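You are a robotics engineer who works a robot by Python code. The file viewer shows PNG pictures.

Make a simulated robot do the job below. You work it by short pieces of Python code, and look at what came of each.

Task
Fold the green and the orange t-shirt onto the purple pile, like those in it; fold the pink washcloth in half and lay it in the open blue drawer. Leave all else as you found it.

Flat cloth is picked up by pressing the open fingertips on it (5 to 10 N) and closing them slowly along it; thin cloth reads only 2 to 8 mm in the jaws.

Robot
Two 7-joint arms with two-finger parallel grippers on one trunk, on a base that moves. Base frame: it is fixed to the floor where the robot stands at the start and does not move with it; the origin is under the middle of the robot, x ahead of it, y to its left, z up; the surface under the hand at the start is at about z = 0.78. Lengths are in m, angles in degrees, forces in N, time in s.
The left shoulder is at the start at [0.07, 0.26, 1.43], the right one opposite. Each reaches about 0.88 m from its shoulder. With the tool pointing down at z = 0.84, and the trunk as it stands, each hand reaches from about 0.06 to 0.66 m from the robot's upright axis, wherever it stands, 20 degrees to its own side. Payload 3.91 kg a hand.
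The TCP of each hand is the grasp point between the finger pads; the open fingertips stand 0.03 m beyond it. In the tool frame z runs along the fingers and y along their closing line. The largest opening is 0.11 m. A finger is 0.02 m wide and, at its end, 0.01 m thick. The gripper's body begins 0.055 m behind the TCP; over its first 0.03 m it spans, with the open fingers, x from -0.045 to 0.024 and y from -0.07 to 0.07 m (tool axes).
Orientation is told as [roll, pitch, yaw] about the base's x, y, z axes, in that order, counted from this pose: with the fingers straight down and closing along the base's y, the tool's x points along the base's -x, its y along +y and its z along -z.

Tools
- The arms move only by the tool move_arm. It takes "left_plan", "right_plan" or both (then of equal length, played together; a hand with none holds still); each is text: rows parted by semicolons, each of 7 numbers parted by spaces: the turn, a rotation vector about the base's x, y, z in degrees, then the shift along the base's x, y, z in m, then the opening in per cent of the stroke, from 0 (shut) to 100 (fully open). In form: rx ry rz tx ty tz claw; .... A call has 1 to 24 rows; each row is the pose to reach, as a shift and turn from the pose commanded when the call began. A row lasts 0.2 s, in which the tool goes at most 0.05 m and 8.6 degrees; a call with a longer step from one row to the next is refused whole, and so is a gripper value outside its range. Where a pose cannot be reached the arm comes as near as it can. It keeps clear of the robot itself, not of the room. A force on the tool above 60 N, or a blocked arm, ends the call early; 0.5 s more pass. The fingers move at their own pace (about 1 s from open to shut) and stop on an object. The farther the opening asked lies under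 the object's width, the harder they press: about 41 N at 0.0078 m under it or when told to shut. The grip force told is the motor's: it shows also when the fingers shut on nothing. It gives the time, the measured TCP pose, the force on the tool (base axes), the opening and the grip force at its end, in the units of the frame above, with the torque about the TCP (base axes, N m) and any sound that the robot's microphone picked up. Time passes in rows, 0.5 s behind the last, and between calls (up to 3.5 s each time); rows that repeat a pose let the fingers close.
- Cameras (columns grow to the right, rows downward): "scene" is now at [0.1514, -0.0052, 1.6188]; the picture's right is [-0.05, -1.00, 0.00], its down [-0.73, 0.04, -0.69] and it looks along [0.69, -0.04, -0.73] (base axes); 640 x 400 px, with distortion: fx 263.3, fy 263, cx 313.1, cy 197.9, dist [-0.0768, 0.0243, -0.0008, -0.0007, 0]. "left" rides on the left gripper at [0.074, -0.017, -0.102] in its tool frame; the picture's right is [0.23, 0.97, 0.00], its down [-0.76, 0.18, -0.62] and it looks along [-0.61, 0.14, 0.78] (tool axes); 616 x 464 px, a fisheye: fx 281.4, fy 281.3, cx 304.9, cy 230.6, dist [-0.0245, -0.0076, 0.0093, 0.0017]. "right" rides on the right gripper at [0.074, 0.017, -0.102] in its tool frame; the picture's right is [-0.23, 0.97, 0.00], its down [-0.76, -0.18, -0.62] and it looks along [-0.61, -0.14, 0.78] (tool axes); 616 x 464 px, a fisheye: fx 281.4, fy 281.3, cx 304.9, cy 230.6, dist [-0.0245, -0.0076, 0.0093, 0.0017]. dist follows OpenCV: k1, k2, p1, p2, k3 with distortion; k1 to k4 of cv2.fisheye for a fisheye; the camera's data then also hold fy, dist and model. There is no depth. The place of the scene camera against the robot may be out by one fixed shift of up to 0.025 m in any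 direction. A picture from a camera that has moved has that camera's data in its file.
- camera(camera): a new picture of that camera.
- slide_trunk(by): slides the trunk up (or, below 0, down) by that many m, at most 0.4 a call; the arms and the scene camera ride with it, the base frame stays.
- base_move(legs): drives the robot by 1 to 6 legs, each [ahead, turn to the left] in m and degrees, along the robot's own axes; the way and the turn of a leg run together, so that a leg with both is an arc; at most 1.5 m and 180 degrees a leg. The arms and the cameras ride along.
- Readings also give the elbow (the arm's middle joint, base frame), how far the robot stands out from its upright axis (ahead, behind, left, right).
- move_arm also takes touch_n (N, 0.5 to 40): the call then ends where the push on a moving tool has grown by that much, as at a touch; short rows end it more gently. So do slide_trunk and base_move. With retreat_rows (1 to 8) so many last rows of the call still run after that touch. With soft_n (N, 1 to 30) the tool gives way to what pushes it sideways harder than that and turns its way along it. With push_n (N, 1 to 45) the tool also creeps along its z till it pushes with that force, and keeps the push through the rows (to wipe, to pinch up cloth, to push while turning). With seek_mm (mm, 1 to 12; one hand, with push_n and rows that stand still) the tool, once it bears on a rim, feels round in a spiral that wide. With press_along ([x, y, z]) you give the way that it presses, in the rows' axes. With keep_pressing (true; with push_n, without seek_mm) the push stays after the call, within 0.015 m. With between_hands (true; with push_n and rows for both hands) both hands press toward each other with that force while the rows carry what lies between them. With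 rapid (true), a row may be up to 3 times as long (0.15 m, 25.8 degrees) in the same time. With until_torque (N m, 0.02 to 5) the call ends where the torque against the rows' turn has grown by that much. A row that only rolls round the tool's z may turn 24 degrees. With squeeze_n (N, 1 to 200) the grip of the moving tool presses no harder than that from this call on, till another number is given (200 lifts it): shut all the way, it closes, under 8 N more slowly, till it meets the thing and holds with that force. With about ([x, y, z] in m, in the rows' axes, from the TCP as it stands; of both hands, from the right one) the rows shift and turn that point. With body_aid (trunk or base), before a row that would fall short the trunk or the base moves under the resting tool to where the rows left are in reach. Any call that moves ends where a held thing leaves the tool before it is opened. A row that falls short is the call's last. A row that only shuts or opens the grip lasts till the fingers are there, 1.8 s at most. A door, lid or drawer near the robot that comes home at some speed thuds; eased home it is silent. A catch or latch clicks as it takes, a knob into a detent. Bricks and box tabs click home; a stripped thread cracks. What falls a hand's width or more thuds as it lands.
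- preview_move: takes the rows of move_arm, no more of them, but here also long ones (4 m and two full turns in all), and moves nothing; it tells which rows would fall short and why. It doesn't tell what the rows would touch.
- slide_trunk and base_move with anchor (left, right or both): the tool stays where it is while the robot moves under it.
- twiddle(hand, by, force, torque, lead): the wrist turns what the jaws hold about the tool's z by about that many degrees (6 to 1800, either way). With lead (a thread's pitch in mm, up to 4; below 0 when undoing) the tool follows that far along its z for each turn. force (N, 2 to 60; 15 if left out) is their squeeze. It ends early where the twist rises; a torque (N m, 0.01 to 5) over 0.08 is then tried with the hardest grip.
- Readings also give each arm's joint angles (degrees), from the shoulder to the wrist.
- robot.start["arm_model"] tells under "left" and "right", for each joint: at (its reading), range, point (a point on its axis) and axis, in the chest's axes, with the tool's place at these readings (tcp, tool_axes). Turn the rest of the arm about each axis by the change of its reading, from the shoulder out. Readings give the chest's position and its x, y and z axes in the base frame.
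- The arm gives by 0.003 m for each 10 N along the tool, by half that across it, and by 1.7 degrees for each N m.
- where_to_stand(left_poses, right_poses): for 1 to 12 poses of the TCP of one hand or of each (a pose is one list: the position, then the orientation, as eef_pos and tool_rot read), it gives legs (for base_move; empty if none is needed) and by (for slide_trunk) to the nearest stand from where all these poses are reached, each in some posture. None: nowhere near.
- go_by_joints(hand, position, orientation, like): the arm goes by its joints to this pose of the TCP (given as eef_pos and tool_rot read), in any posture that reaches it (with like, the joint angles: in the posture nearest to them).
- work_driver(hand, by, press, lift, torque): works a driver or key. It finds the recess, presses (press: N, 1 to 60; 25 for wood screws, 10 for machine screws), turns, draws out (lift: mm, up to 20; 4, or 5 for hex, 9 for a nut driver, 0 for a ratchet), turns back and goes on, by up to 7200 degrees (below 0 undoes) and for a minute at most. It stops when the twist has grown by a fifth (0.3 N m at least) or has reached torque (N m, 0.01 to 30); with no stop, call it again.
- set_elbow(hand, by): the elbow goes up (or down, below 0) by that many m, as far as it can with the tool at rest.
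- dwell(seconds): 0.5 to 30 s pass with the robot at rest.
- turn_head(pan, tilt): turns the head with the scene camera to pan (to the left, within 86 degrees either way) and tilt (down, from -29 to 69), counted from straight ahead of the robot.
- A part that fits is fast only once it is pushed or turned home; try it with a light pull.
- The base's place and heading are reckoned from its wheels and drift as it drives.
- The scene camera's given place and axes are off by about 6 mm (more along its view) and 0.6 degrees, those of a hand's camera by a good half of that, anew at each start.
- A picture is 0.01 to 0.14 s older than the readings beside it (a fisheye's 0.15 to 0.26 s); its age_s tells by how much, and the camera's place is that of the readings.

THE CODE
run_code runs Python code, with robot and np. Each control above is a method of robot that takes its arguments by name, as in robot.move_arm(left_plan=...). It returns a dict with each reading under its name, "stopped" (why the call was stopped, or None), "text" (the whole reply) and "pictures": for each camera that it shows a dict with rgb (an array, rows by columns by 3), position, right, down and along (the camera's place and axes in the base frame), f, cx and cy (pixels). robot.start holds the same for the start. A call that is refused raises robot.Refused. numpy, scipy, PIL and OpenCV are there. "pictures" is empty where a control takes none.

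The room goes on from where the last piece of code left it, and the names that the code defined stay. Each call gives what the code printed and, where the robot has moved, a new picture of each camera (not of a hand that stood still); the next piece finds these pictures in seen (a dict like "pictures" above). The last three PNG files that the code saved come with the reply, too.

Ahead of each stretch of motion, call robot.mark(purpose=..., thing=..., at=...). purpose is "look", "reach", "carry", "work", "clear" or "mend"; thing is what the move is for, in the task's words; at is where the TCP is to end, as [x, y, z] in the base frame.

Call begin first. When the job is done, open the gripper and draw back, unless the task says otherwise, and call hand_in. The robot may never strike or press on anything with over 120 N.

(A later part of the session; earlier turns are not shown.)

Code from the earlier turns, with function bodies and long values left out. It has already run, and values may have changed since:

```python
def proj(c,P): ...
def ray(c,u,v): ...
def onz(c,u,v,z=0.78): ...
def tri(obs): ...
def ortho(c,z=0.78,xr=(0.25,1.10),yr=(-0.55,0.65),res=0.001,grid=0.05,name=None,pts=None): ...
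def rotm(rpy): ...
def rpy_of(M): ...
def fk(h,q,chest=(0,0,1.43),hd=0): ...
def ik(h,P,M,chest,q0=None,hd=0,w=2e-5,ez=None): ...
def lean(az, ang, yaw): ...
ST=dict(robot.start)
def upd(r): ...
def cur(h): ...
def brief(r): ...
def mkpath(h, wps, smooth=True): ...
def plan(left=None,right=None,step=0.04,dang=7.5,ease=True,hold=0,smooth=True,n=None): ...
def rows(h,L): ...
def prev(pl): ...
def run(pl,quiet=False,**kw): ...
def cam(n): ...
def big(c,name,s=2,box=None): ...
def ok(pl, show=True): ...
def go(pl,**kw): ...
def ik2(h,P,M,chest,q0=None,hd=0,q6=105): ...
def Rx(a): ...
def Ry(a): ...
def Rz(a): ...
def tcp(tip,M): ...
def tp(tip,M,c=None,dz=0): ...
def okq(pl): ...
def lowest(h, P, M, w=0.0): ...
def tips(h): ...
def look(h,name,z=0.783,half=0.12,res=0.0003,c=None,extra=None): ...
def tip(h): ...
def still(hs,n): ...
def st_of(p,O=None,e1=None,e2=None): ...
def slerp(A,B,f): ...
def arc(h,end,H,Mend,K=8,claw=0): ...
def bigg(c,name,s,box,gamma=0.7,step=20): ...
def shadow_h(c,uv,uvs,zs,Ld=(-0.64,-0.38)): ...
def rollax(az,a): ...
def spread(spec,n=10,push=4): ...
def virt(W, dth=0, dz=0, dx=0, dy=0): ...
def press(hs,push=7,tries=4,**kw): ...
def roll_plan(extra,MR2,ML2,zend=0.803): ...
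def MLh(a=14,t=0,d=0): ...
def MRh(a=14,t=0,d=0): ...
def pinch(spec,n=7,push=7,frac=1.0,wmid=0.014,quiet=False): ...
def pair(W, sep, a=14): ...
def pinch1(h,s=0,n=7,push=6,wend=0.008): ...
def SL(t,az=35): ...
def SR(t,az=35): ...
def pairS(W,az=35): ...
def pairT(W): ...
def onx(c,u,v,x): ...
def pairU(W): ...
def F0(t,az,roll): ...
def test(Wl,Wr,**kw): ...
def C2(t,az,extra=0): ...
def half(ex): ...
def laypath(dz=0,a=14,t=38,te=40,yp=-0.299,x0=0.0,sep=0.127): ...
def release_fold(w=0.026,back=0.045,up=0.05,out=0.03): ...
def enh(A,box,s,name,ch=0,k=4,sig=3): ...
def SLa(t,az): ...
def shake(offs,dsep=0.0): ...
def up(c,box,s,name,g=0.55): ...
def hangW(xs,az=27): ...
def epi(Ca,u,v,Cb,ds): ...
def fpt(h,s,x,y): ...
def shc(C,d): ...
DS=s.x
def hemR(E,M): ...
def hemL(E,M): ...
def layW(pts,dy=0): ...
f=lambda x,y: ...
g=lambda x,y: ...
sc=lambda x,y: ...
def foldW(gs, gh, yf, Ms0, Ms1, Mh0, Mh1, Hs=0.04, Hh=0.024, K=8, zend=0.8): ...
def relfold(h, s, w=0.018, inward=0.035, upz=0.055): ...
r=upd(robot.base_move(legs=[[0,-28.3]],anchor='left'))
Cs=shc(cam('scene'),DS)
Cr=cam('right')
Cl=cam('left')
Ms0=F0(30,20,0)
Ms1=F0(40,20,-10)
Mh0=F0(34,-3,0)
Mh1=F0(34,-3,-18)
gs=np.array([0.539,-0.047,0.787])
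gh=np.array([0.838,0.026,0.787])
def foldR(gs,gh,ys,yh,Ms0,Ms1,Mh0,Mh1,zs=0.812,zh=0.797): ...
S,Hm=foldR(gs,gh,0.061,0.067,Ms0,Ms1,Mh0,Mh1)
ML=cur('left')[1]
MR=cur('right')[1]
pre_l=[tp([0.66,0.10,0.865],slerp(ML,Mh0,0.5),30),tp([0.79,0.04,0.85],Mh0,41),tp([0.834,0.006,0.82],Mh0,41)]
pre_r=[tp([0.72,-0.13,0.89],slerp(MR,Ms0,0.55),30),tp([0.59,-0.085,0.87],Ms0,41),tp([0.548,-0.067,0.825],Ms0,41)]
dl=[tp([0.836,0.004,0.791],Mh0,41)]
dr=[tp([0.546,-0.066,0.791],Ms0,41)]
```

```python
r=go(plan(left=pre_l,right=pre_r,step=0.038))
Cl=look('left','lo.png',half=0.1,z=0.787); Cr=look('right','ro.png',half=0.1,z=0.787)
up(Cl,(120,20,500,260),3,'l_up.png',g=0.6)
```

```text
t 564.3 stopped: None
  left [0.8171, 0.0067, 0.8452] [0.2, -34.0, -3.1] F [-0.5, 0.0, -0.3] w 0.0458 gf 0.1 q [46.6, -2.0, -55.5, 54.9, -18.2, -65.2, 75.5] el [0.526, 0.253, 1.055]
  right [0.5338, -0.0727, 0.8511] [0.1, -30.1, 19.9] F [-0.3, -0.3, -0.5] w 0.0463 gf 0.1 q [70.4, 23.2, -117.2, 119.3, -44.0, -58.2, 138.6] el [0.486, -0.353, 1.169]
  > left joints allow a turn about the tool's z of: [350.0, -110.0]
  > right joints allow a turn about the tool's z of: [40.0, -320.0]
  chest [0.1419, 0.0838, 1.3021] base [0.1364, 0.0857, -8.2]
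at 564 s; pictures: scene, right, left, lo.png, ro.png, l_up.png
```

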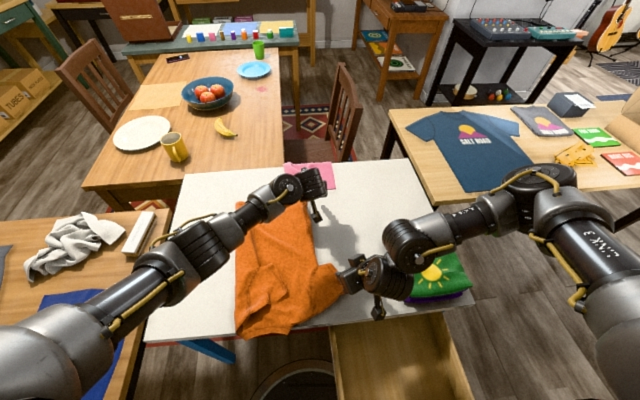

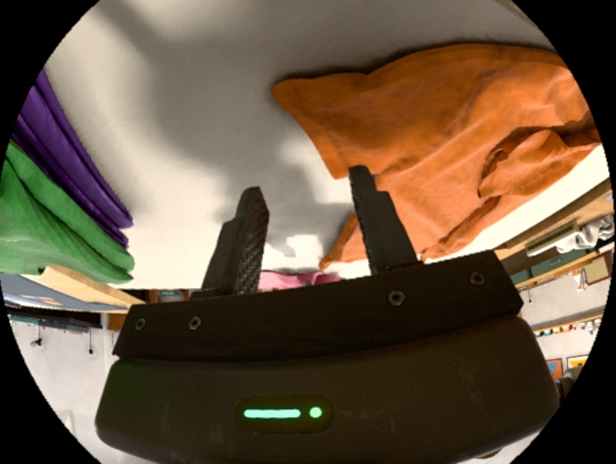

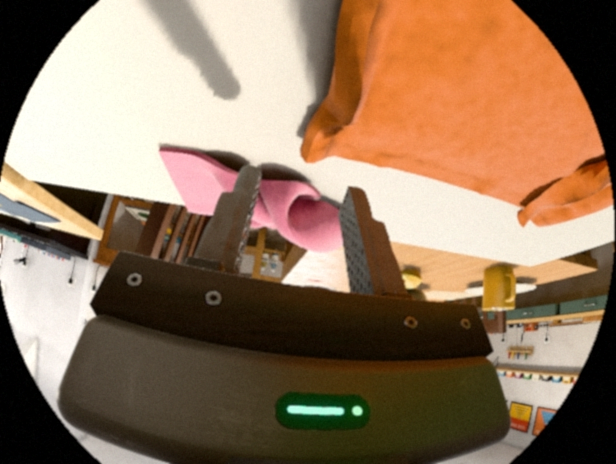

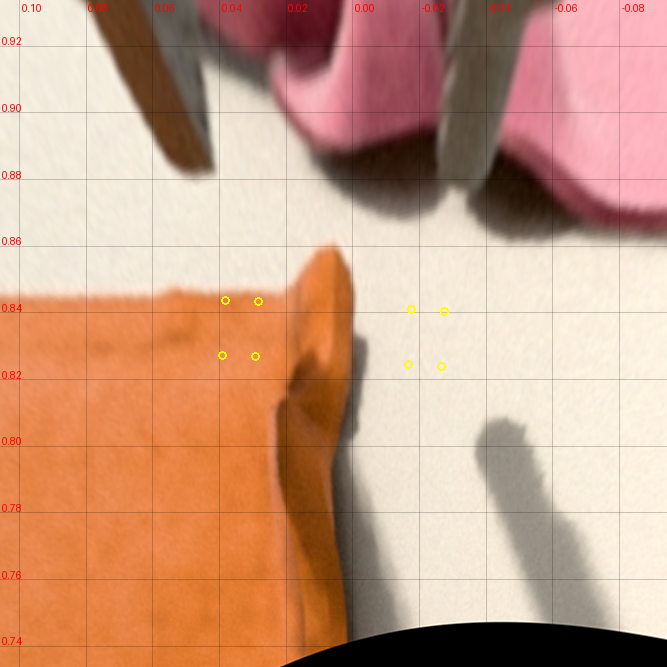

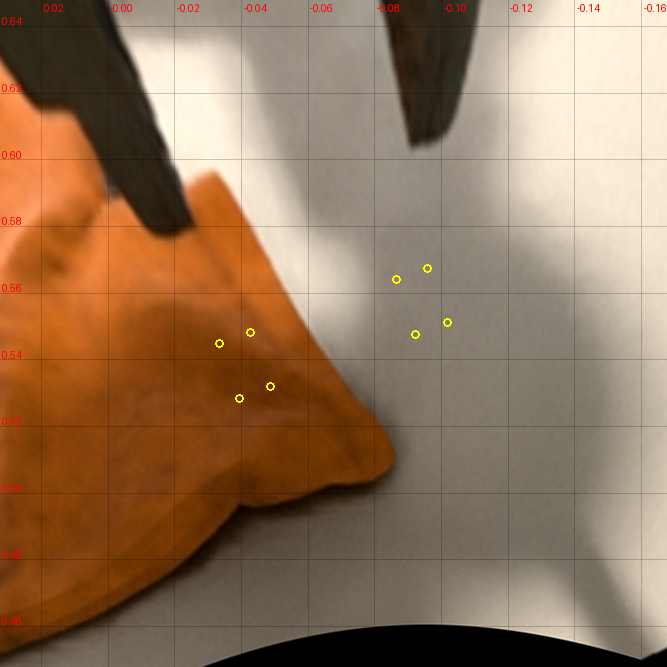

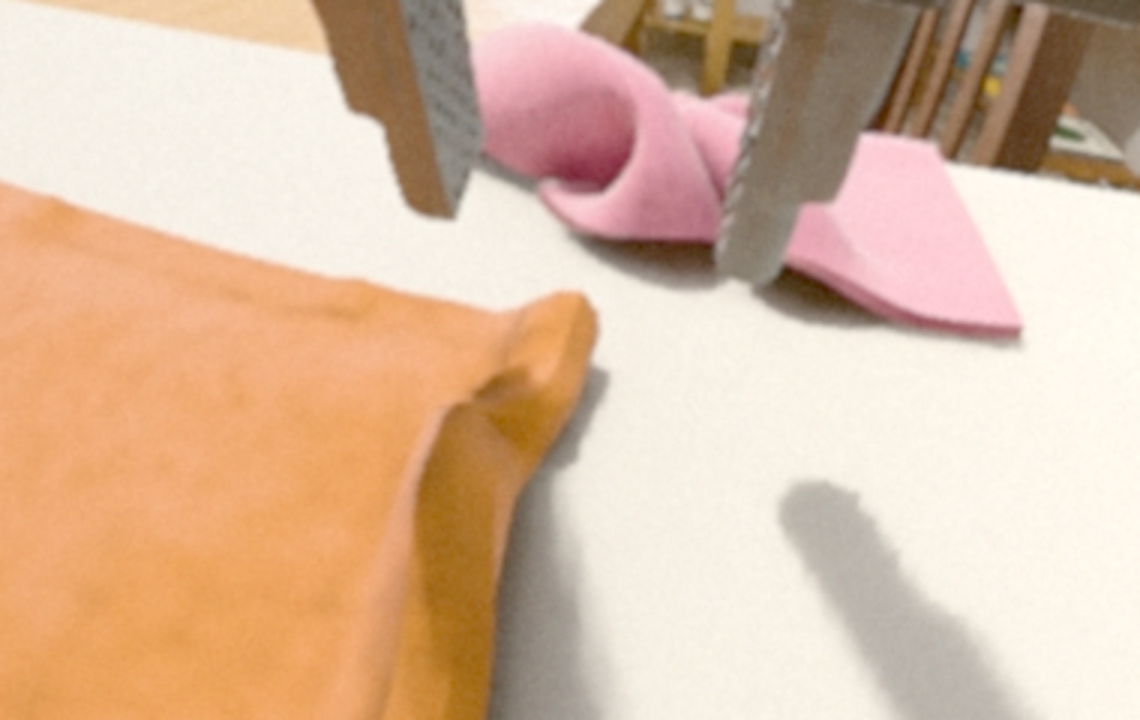

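```python
dl=[tp([0.836,0.003,0.790],Mh0,41)];dr=[tp([0.541,-0.070,0.790],Ms0,41)]
r=go(plan(left=dl,right=dr,step=0.018),quiet=True)
r=press(['left','right'],push=4)
robot.mark(purpose='work',thing='orange t-shirt (fold right side in)',at=[0.52,0.17,0.83])
r=pinch({'left':1,'right':1},push=4.5,n=6)
gs=tip('right');gh=tip('left');print(gs,gh)
S,Hm=foldR(gs,gh,0.058,0.065,cur('right')[1],Ms1,cur('left')[1],Mh1)
r=go(plan(left=Hm,right=S,step=0.022))
Cs=shc(cam('scene'),DS);Cr=cam('right');Cl=cam('left')
ortho(Cs,z=0.79,xr=(0.38,0.90),yr=(-0.14,0.46),res=0.0005,name='o.png')
up(Cr,(0,0,616,300),2,'r_up.png',g=0.6)
ortho(Cr,z=0.795,xr=(0.40,0.66),yr=(0.02,0.32),res=0.0003,grid=0.02,name='ro.png',pts=tips('right'))
```

```text
press 1 [(array([0.836, 0.003, 0.788]), [-0.5, 0.9, 3.5]), (array([ 0.541, -0.069,  0.787]), [-0.2, -1.1, 4.8])]
t 568.9 stopped: None
  left [0.8204, 0.024, 0.8129] [-0.3, -34.1, -2.7] F [-1.0, -0.4, 4.6] w 0.0023 gf 40.8 q [45.6, -1.2, -57.7, 50.3, -14.8, -59.1, 74.3] el [0.522, 0.258, 1.051]
  right [0.5194, -0.0556, 0.8131] [0.0, -30.2, 19.9] F [-0.2, -0.2, 3.6] w 0.0021 gf 40.5 q [64.1, 21.9, -118.7, 114.5, -33.7, -61.2, 128.4] el [0.472, -0.343, 1.132]
  > left joints allow a turn about the tool's z of: [340.0, -100.0]
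  > right joints allow a turn about the tool's z of: [210.0, -320.0]
  chest [0.141, 0.0846, 1.3031] base [0.1364, 0.0857, -8.2]
[ 0.534 -0.05   0.787] [0.837 0.023 0.788]
t 573.6 stopped: None
  left [0.8204, 0.1162, 0.8178] [-21.3, -32.8, 8.9] F [0.0, 0.0, 0.1] w 0.0023 gf 41.1 q [34.7, 13.7, -40.5, 69.3, -26.1, -47.6, 77.9] el [0.487, 0.368, 1.01]
  right [0.5159, 0.1642, 0.8339] [-11.6, -35.7, 27.1] F [-0.4, -0.2, -0.1] w 0.0021 gf 40.4 q [37.0, -4.4, -92.4, 94.2, -26.4, -88.9, 90.5] el [0.404, -0.156, 1.002]
  > left joints allow a turn about the tool's z of: [340.0, -100.0]
  > right joints allow a turn about the tool's z of: [160.0, -320.0]
  chest [0.1418, 0.0844, 1.3025] base [0.1364, 0.0857, -8.2]
at 574 s; pictures: scene, right, left, o.png, r_up.png, ro.png
```

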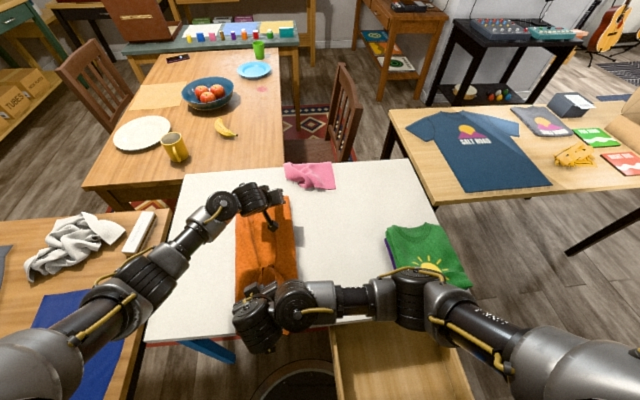

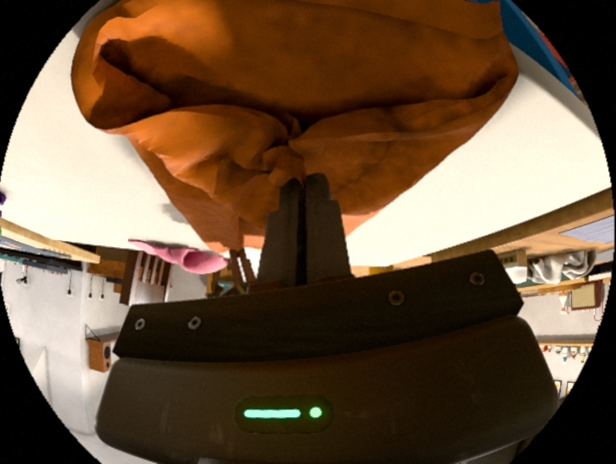

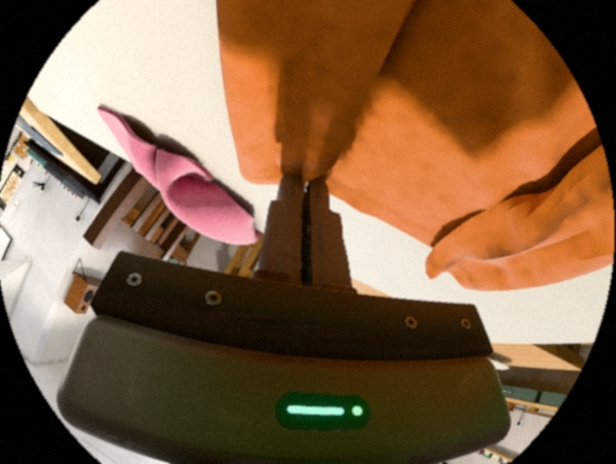

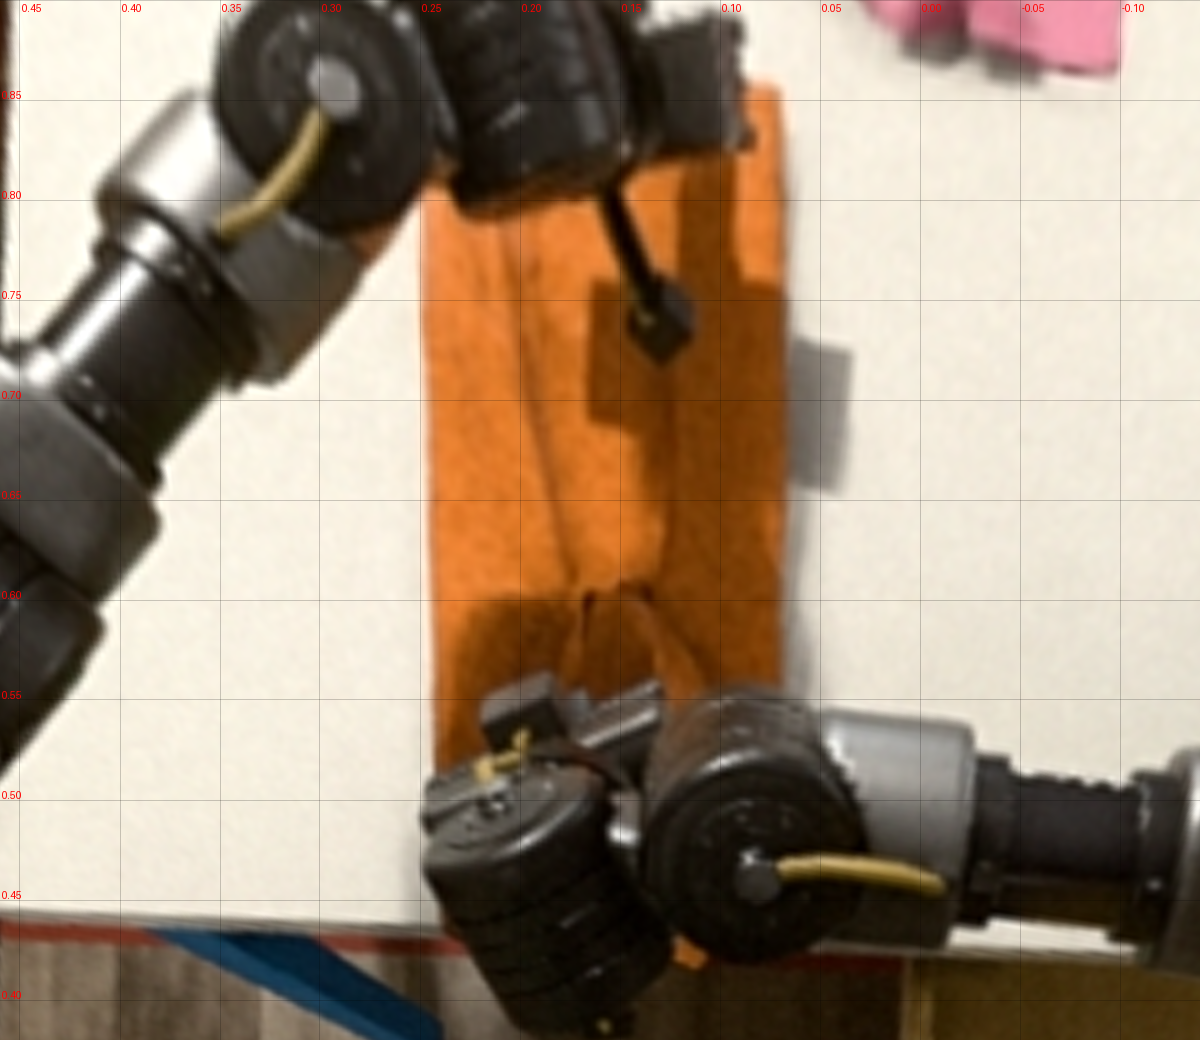

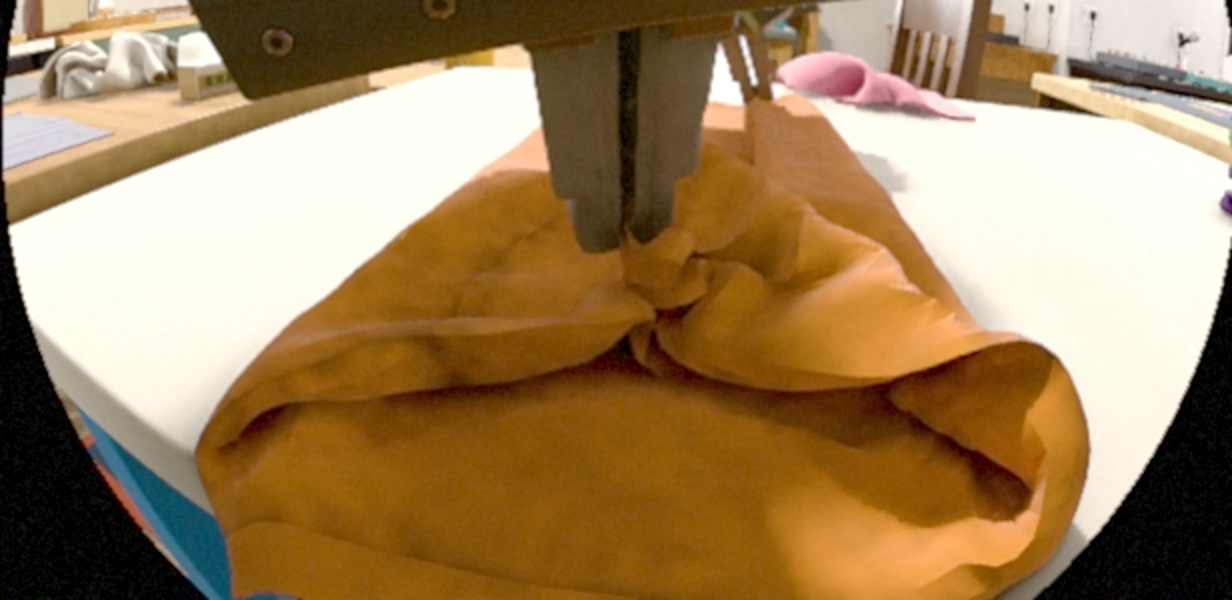

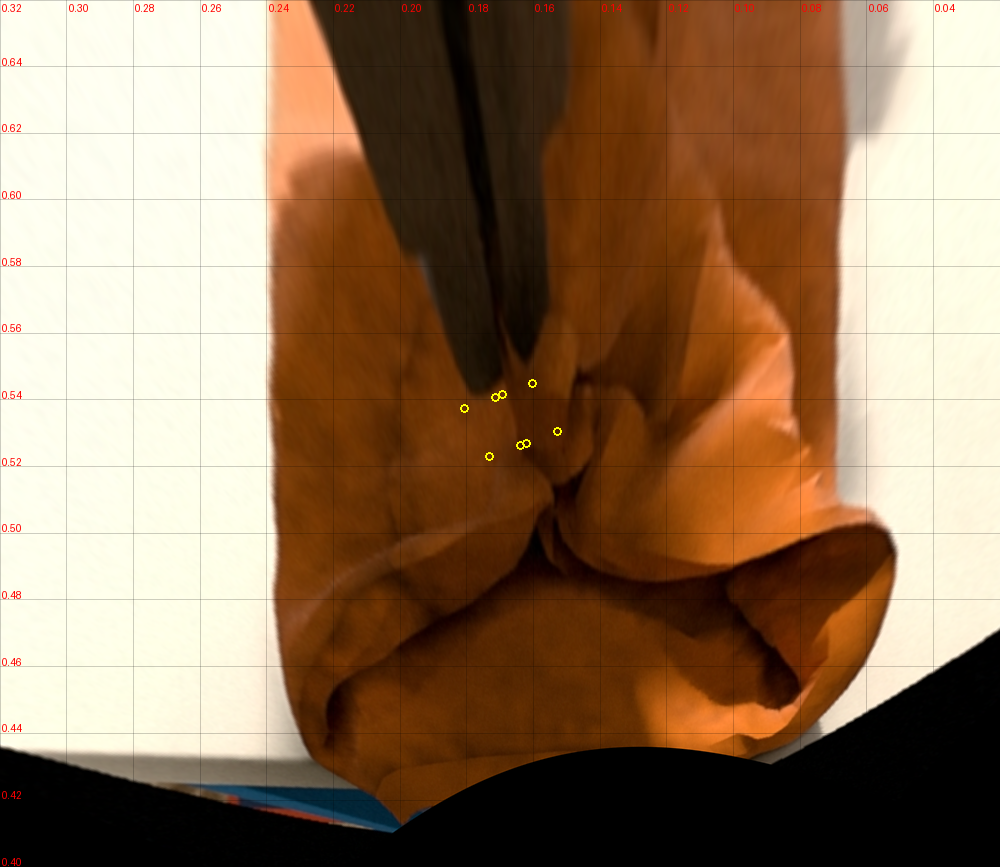

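```python
tr_=tip('right')
r=go(plan(right=[tp([tr_[0]+0.010,tr_[1]+0.014,0.812],F0(40,20,-13),0)],step=0.007),quiet=True)
up(cam('right'),(0,0,616,300),2,'r0.png',g=0.6)
robot.mark(purpose='clear',thing='orange t-shirt',at=list(cur('right')[0]+[0,0.03,0.055]))
r=go({'left':relfold('left',1),'right':relfold('right',1)})
Cs=shc(cam('scene'),DS);Cr=cam('right');Cl=cam('left')
ortho(Cs,z=0.79,xr=(0.38,0.90),yr=(-0.14,0.46),res=0.0005,name='o.png')
up(Cr,(0,0,616,300),2,'r_up.png',g=0.6)
```

```text
t 577.4 stopped: None
  left [0.8201, 0.1442, 0.8745] [-21.3, -32.9, 8.9] F [-0.4, 0.6, -0.3] w 0.0185 gf 0.0 q [34.1, 16.3, -31.3, 79.5, -40.0, -54.8, 83.9] el [0.487, 0.389, 1.014]
  right [0.529, 0.2068, 0.8925] [-15.1, -34.6, 29.1] F [-0.6, 0.1, -0.1] w 0.0182 gf 0.1 q [34.5, -12.0, -84.7, 92.5, -20.6, -97.6, 74.7] el [0.396, -0.105, 1.005]
  > left joints allow a turn about the tool's z of: [340.0, -60.0]
  > right joints allow a turn about the tool's z of: [140.0, 0.0]
  chest [0.1421, 0.0846, 1.303] base [0.1364, 0.0857, -8.2]
at 577 s; pictures: scene, right, left, r0.png, o.png, r_up.png
```

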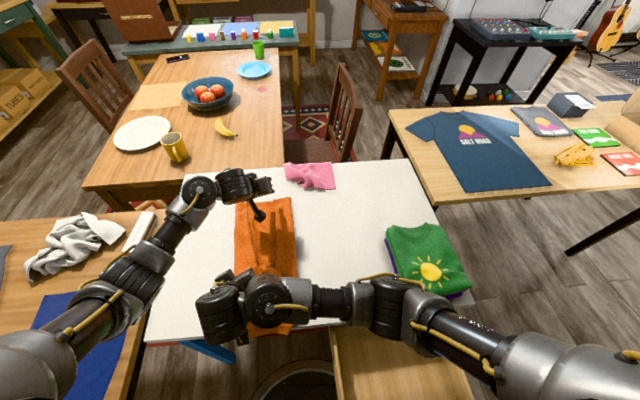

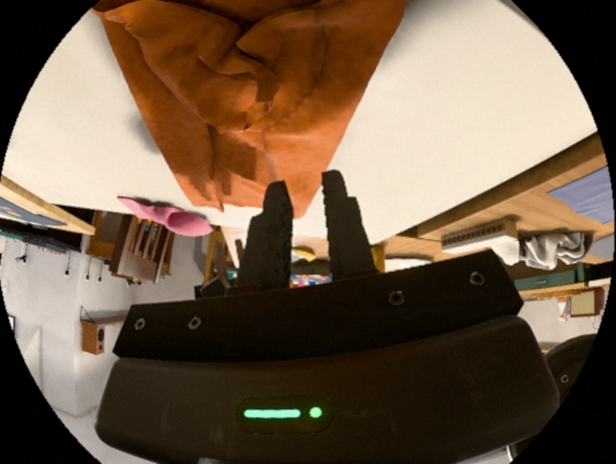

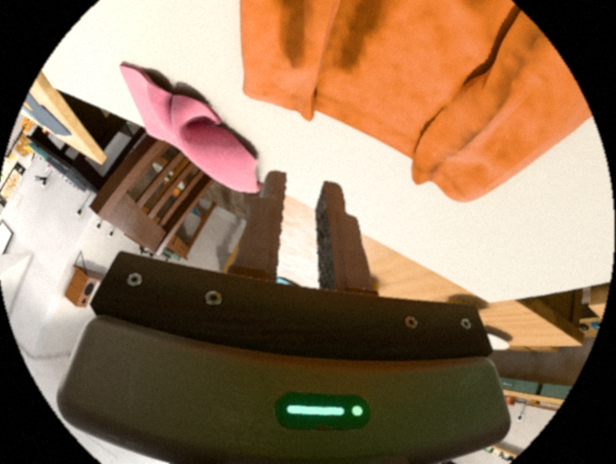

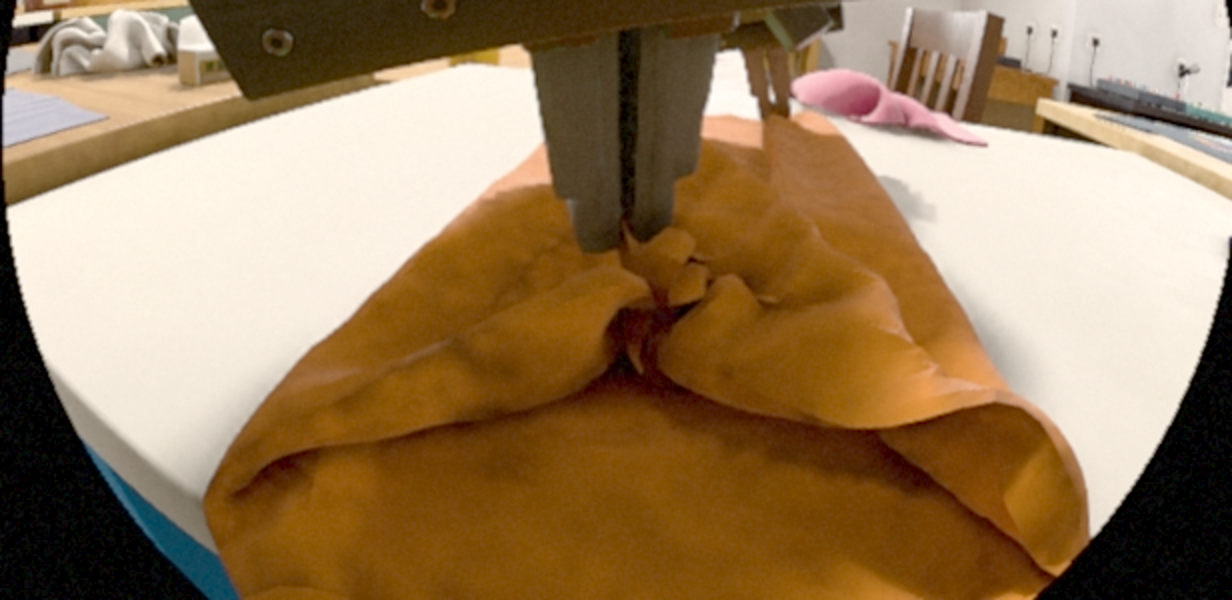

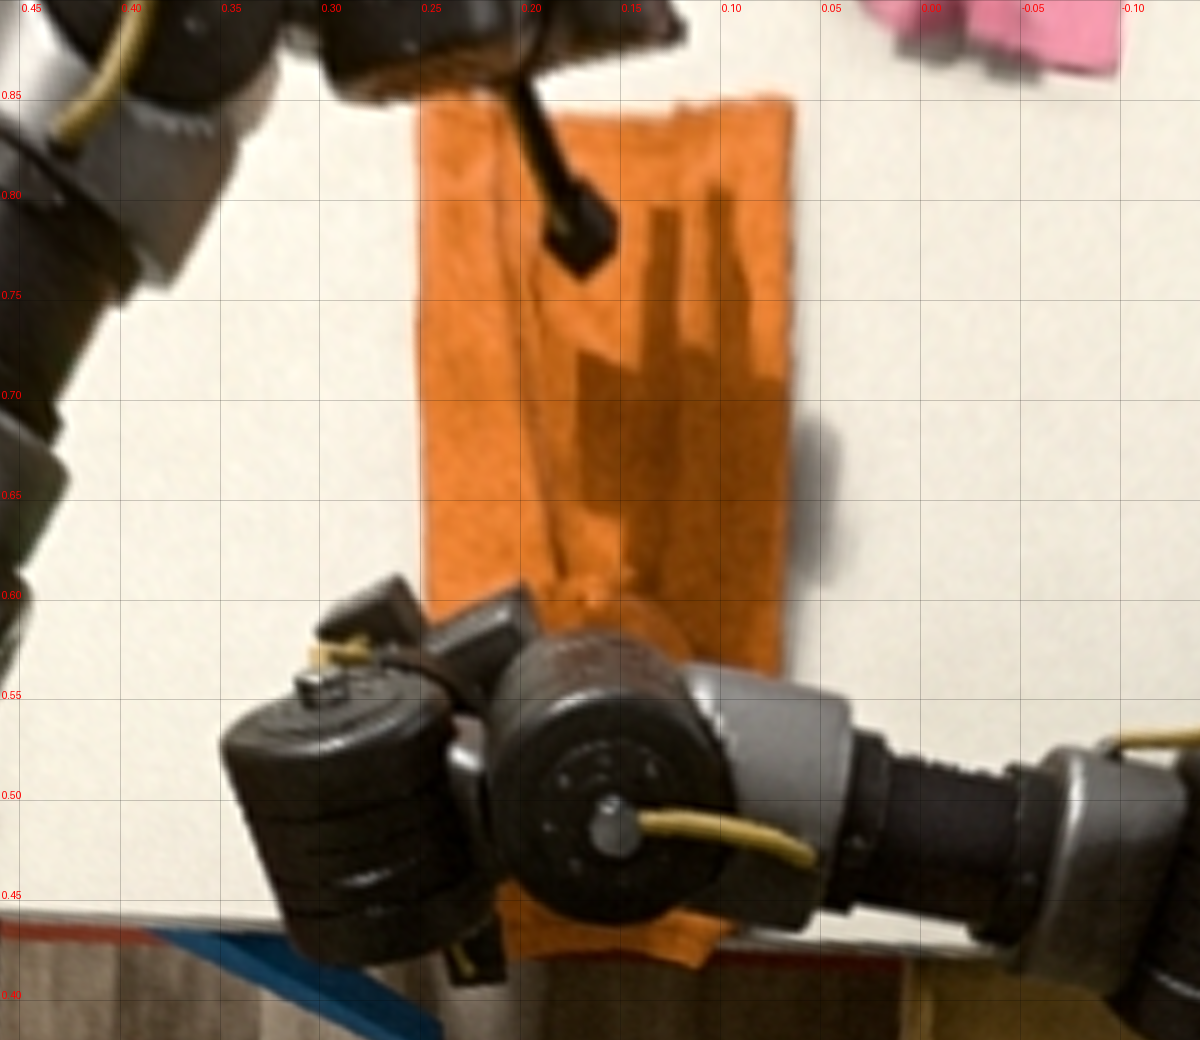

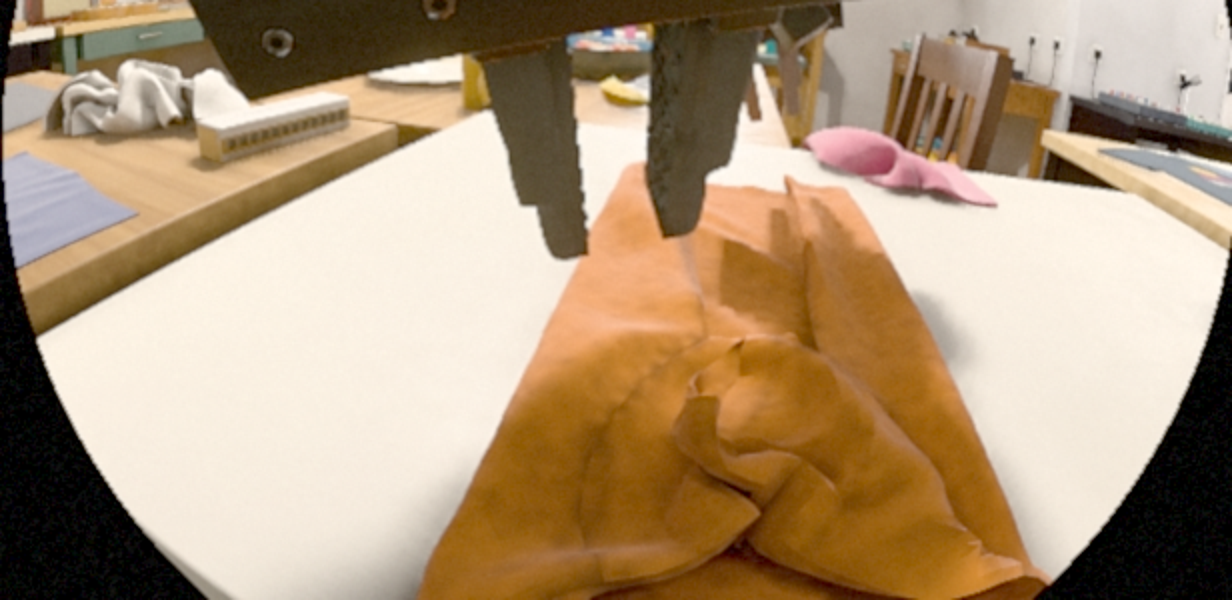

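```python
ortho(Cr,z=0.80,xr=(0.46,0.66),yr=(0.04,0.28),res=0.00022,grid=0.02,name='ro.png')
up(Cr,(80,0,420,160),3.6,'r_up.png',g=0.5)
print(Cr['position'],tip('right'),tip('left'))
```

```text
[0.408 0.189 0.927] [0.547 0.208 0.869] [0.837 0.136 0.851]
at 577 s; pictures: ro.png, r_up.png
```

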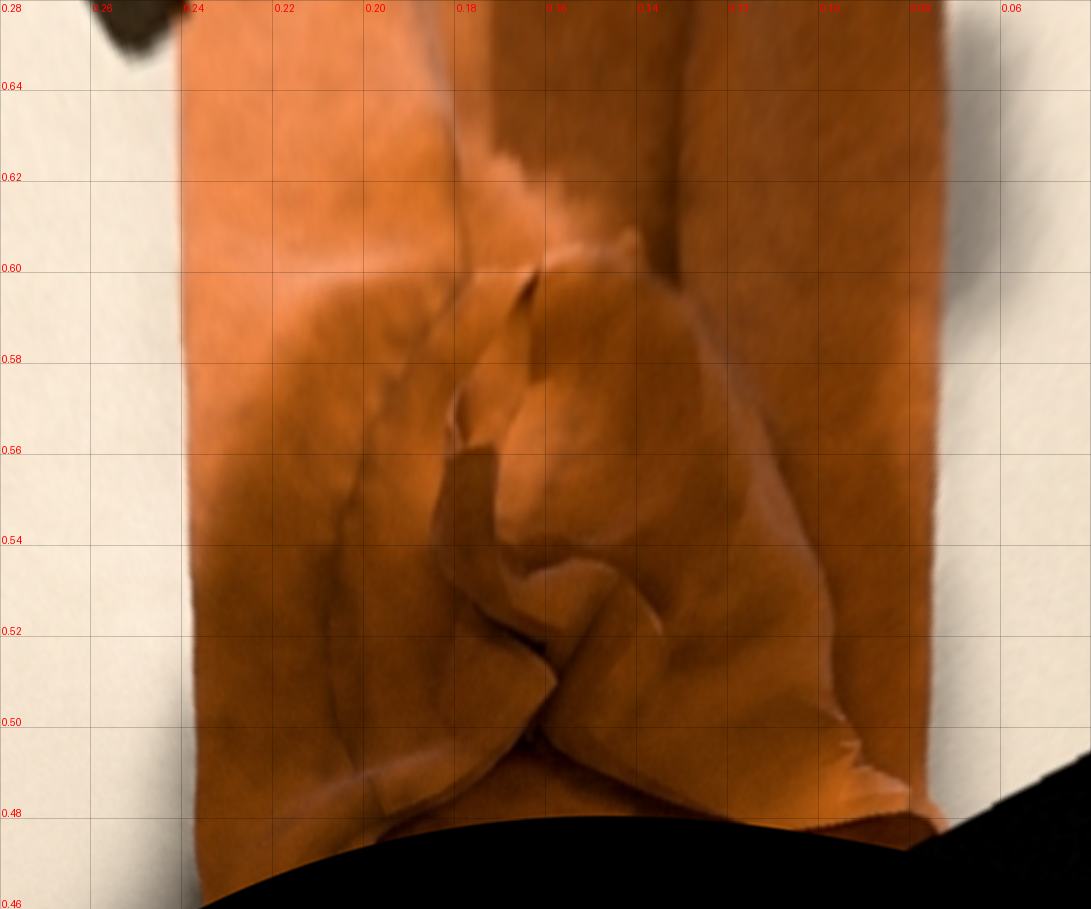

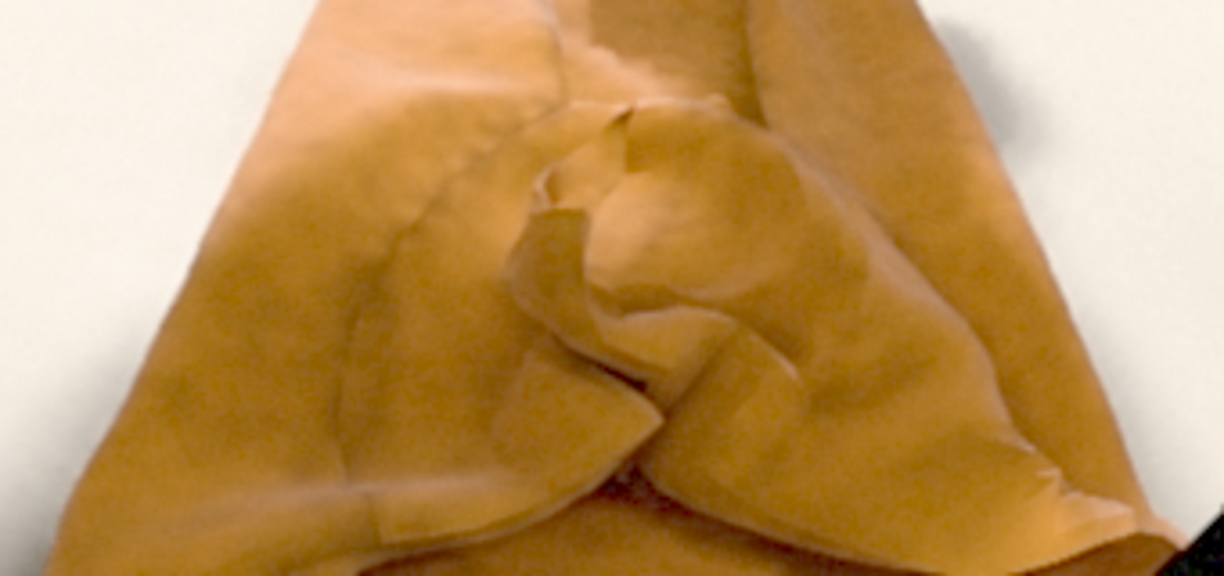

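```python
for t,az in ((42,8),(42,15),(40,20)):
    M=F0(t,az,0)
    Wr=[tp([0.546,0.135,0.85],M,22),tp([0.546,0.130,0.80],M,22),(tcp([0.546,0.130,0.795],M)+M[:,1]*0.032,M,80)]
    print(t,az,end=' '); test(None,Wr)
```

```text
42 8 preview(6 rows): every row is in reach
42 15 preview(5 rows): every row is in reach
40 20 preview(5 rows): every row is in reach
at 577 s; pictures: scene
```

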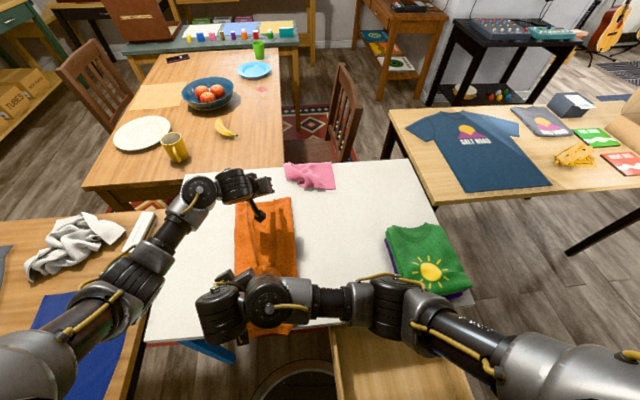

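```python
M=F0(42,8,5)
Wr=[tp([0.546,0.135,0.85],M,22),tp([0.544,0.116,0.82],M,22),tp([0.544,0.114,0.795],M,22)]
robot.mark(purpose='work',thing='orange t-shirt (smooth the sleeve)',at=list(Wr[-1][0]))
r=go(plan(right=Wr,step=0.025),quiet=True)
r=press(['right'],push=4)
up(cam('right'),(0,0,616,300),2,'r0.png',g=0.6)
r=spread({'right':(1,0.098)},n=8,push=4)
up(cam('right'),(0,0,616,300),2,'r_up.png',g=0.6)
```

```text
press 1 [(array([0.544, 0.115, 0.793]), [0.0, -0.3, 2.5])]
t 583.0 stopped: None
  left [0.8197, 0.144, 0.8748] [-21.3, -33.0, 8.9] F [-0.2, 0.6, 0.2] w 0.0185 gf 0.1 q [34.1, 16.3, -31.3, 79.5, -40.0, -54.8, 83.9] el [0.487, 0.389, 1.014]
  right [0.5184, 0.1456, 0.817] [6.1, -42.7, 4.2] F [-0.7, -1.3, 3.9] w 0.0983 gf 0.1 q [46.9, -2.1, -112.2, 96.3, -5.1, -82.6, 108.7] el [0.445, -0.179, 1.037]
  > right joints allow a turn about the tool's z of: [170.0, -160.0]
  chest [0.1415, 0.0845, 1.3029] base [0.1364, 0.0857, -8.2]
at 583 s; pictures: scene, right, r0.png, r_up.png
```

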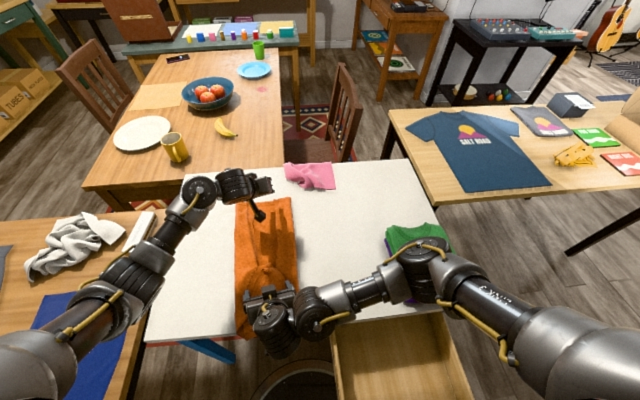

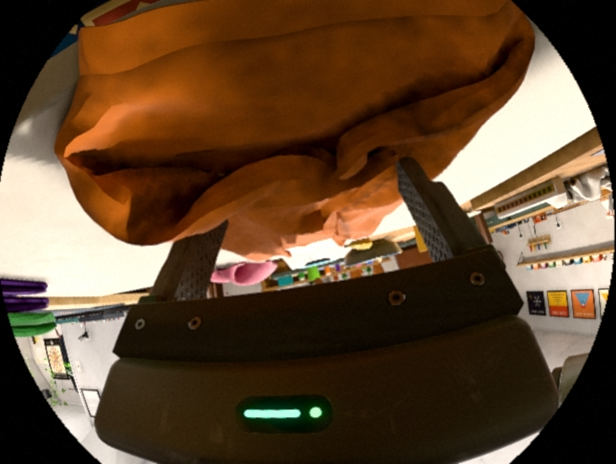

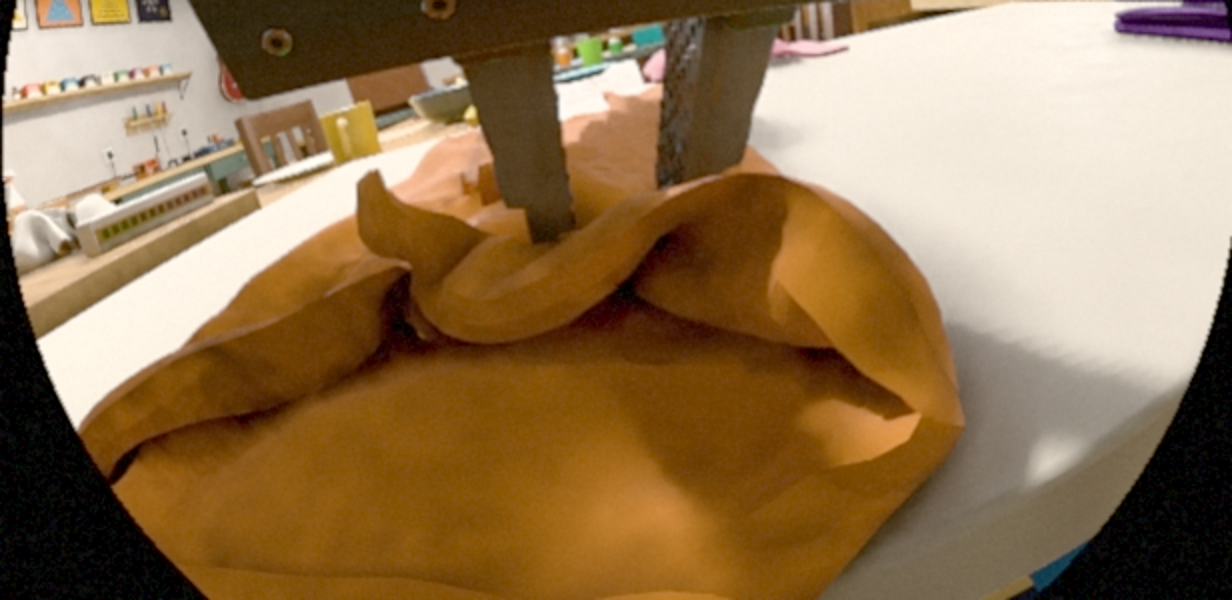

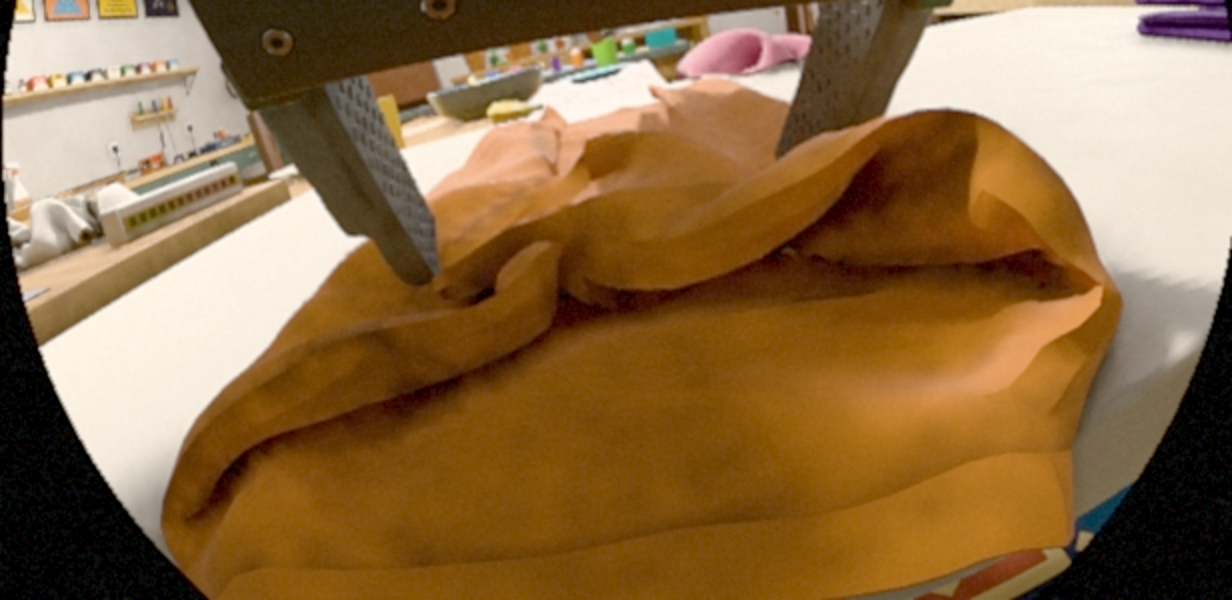

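```python
t0=tip('right'); M=cur('right')[1]; print(t0)
M2=F0(42,2,0)
Wr=[tp(t0+[0.002,0,0.03],M,89),tp([0.52,0.148,0.85],slerp(M,M2,0.5),95),tp([0.492,0.145,0.835],M2,100)]
test(None,Wr+[tp([0.492,0.145,0.792],M2,100)])
```

```text
[0.538 0.15  0.795]
preview(5 rows): every row is in reach
at 583 s; pictures: scene
```

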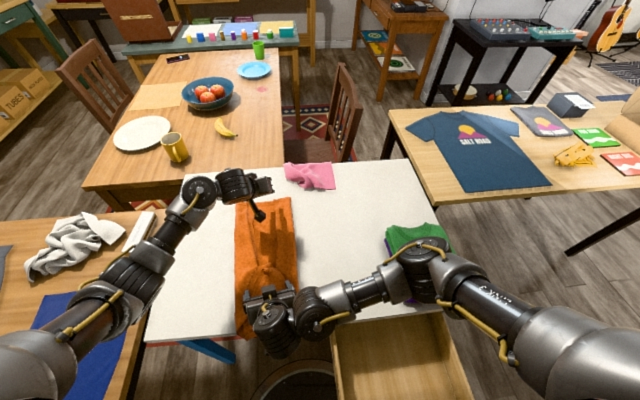

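```python
robot.mark(purpose='work',thing='orange t-shirt (press the shoulder folds)',at=list(Wr[-1][0]))
r=go(plan(right=Wr,step=0.025))
Cr=cam('right')
up(Cr,(0,0,616,300),2,'r_up.png',g=0.6)
ortho(Cr,z=0.80,xr=(0.40,0.62),yr=(0.02,0.28),res=0.00025,grid=0.02,name='ro.png',pts=tips('right'))
```

```text
t 584.7 stopped: None
  left [0.8198, 0.1442, 0.8748] [-21.3, -33.0, 8.9] F [-0.4, 0.2, 0.1] w 0.0185 gf 0.0 q [34.1, 16.3, -31.3, 79.5, -40.0, -54.8, 83.9] el [0.487, 0.389, 1.014]
  right [0.4718, 0.1445, 0.8569] [0.7, -41.7, 1.4] F [-0.8, 0.2, 0.2] w 0.1082 gf 0.0 q [40.9, -3.8, -106.6, 104.1, -6.7, -101.1, 105.9] el [0.418, -0.163, 1.013]
  > right joints allow a turn about the tool's z of: [110.0, -110.0]
  chest [0.1416, 0.0846, 1.303] base [0.1364, 0.0857, -8.2]
at 585 s; pictures: scene, right, r_up.png, ro.png
```

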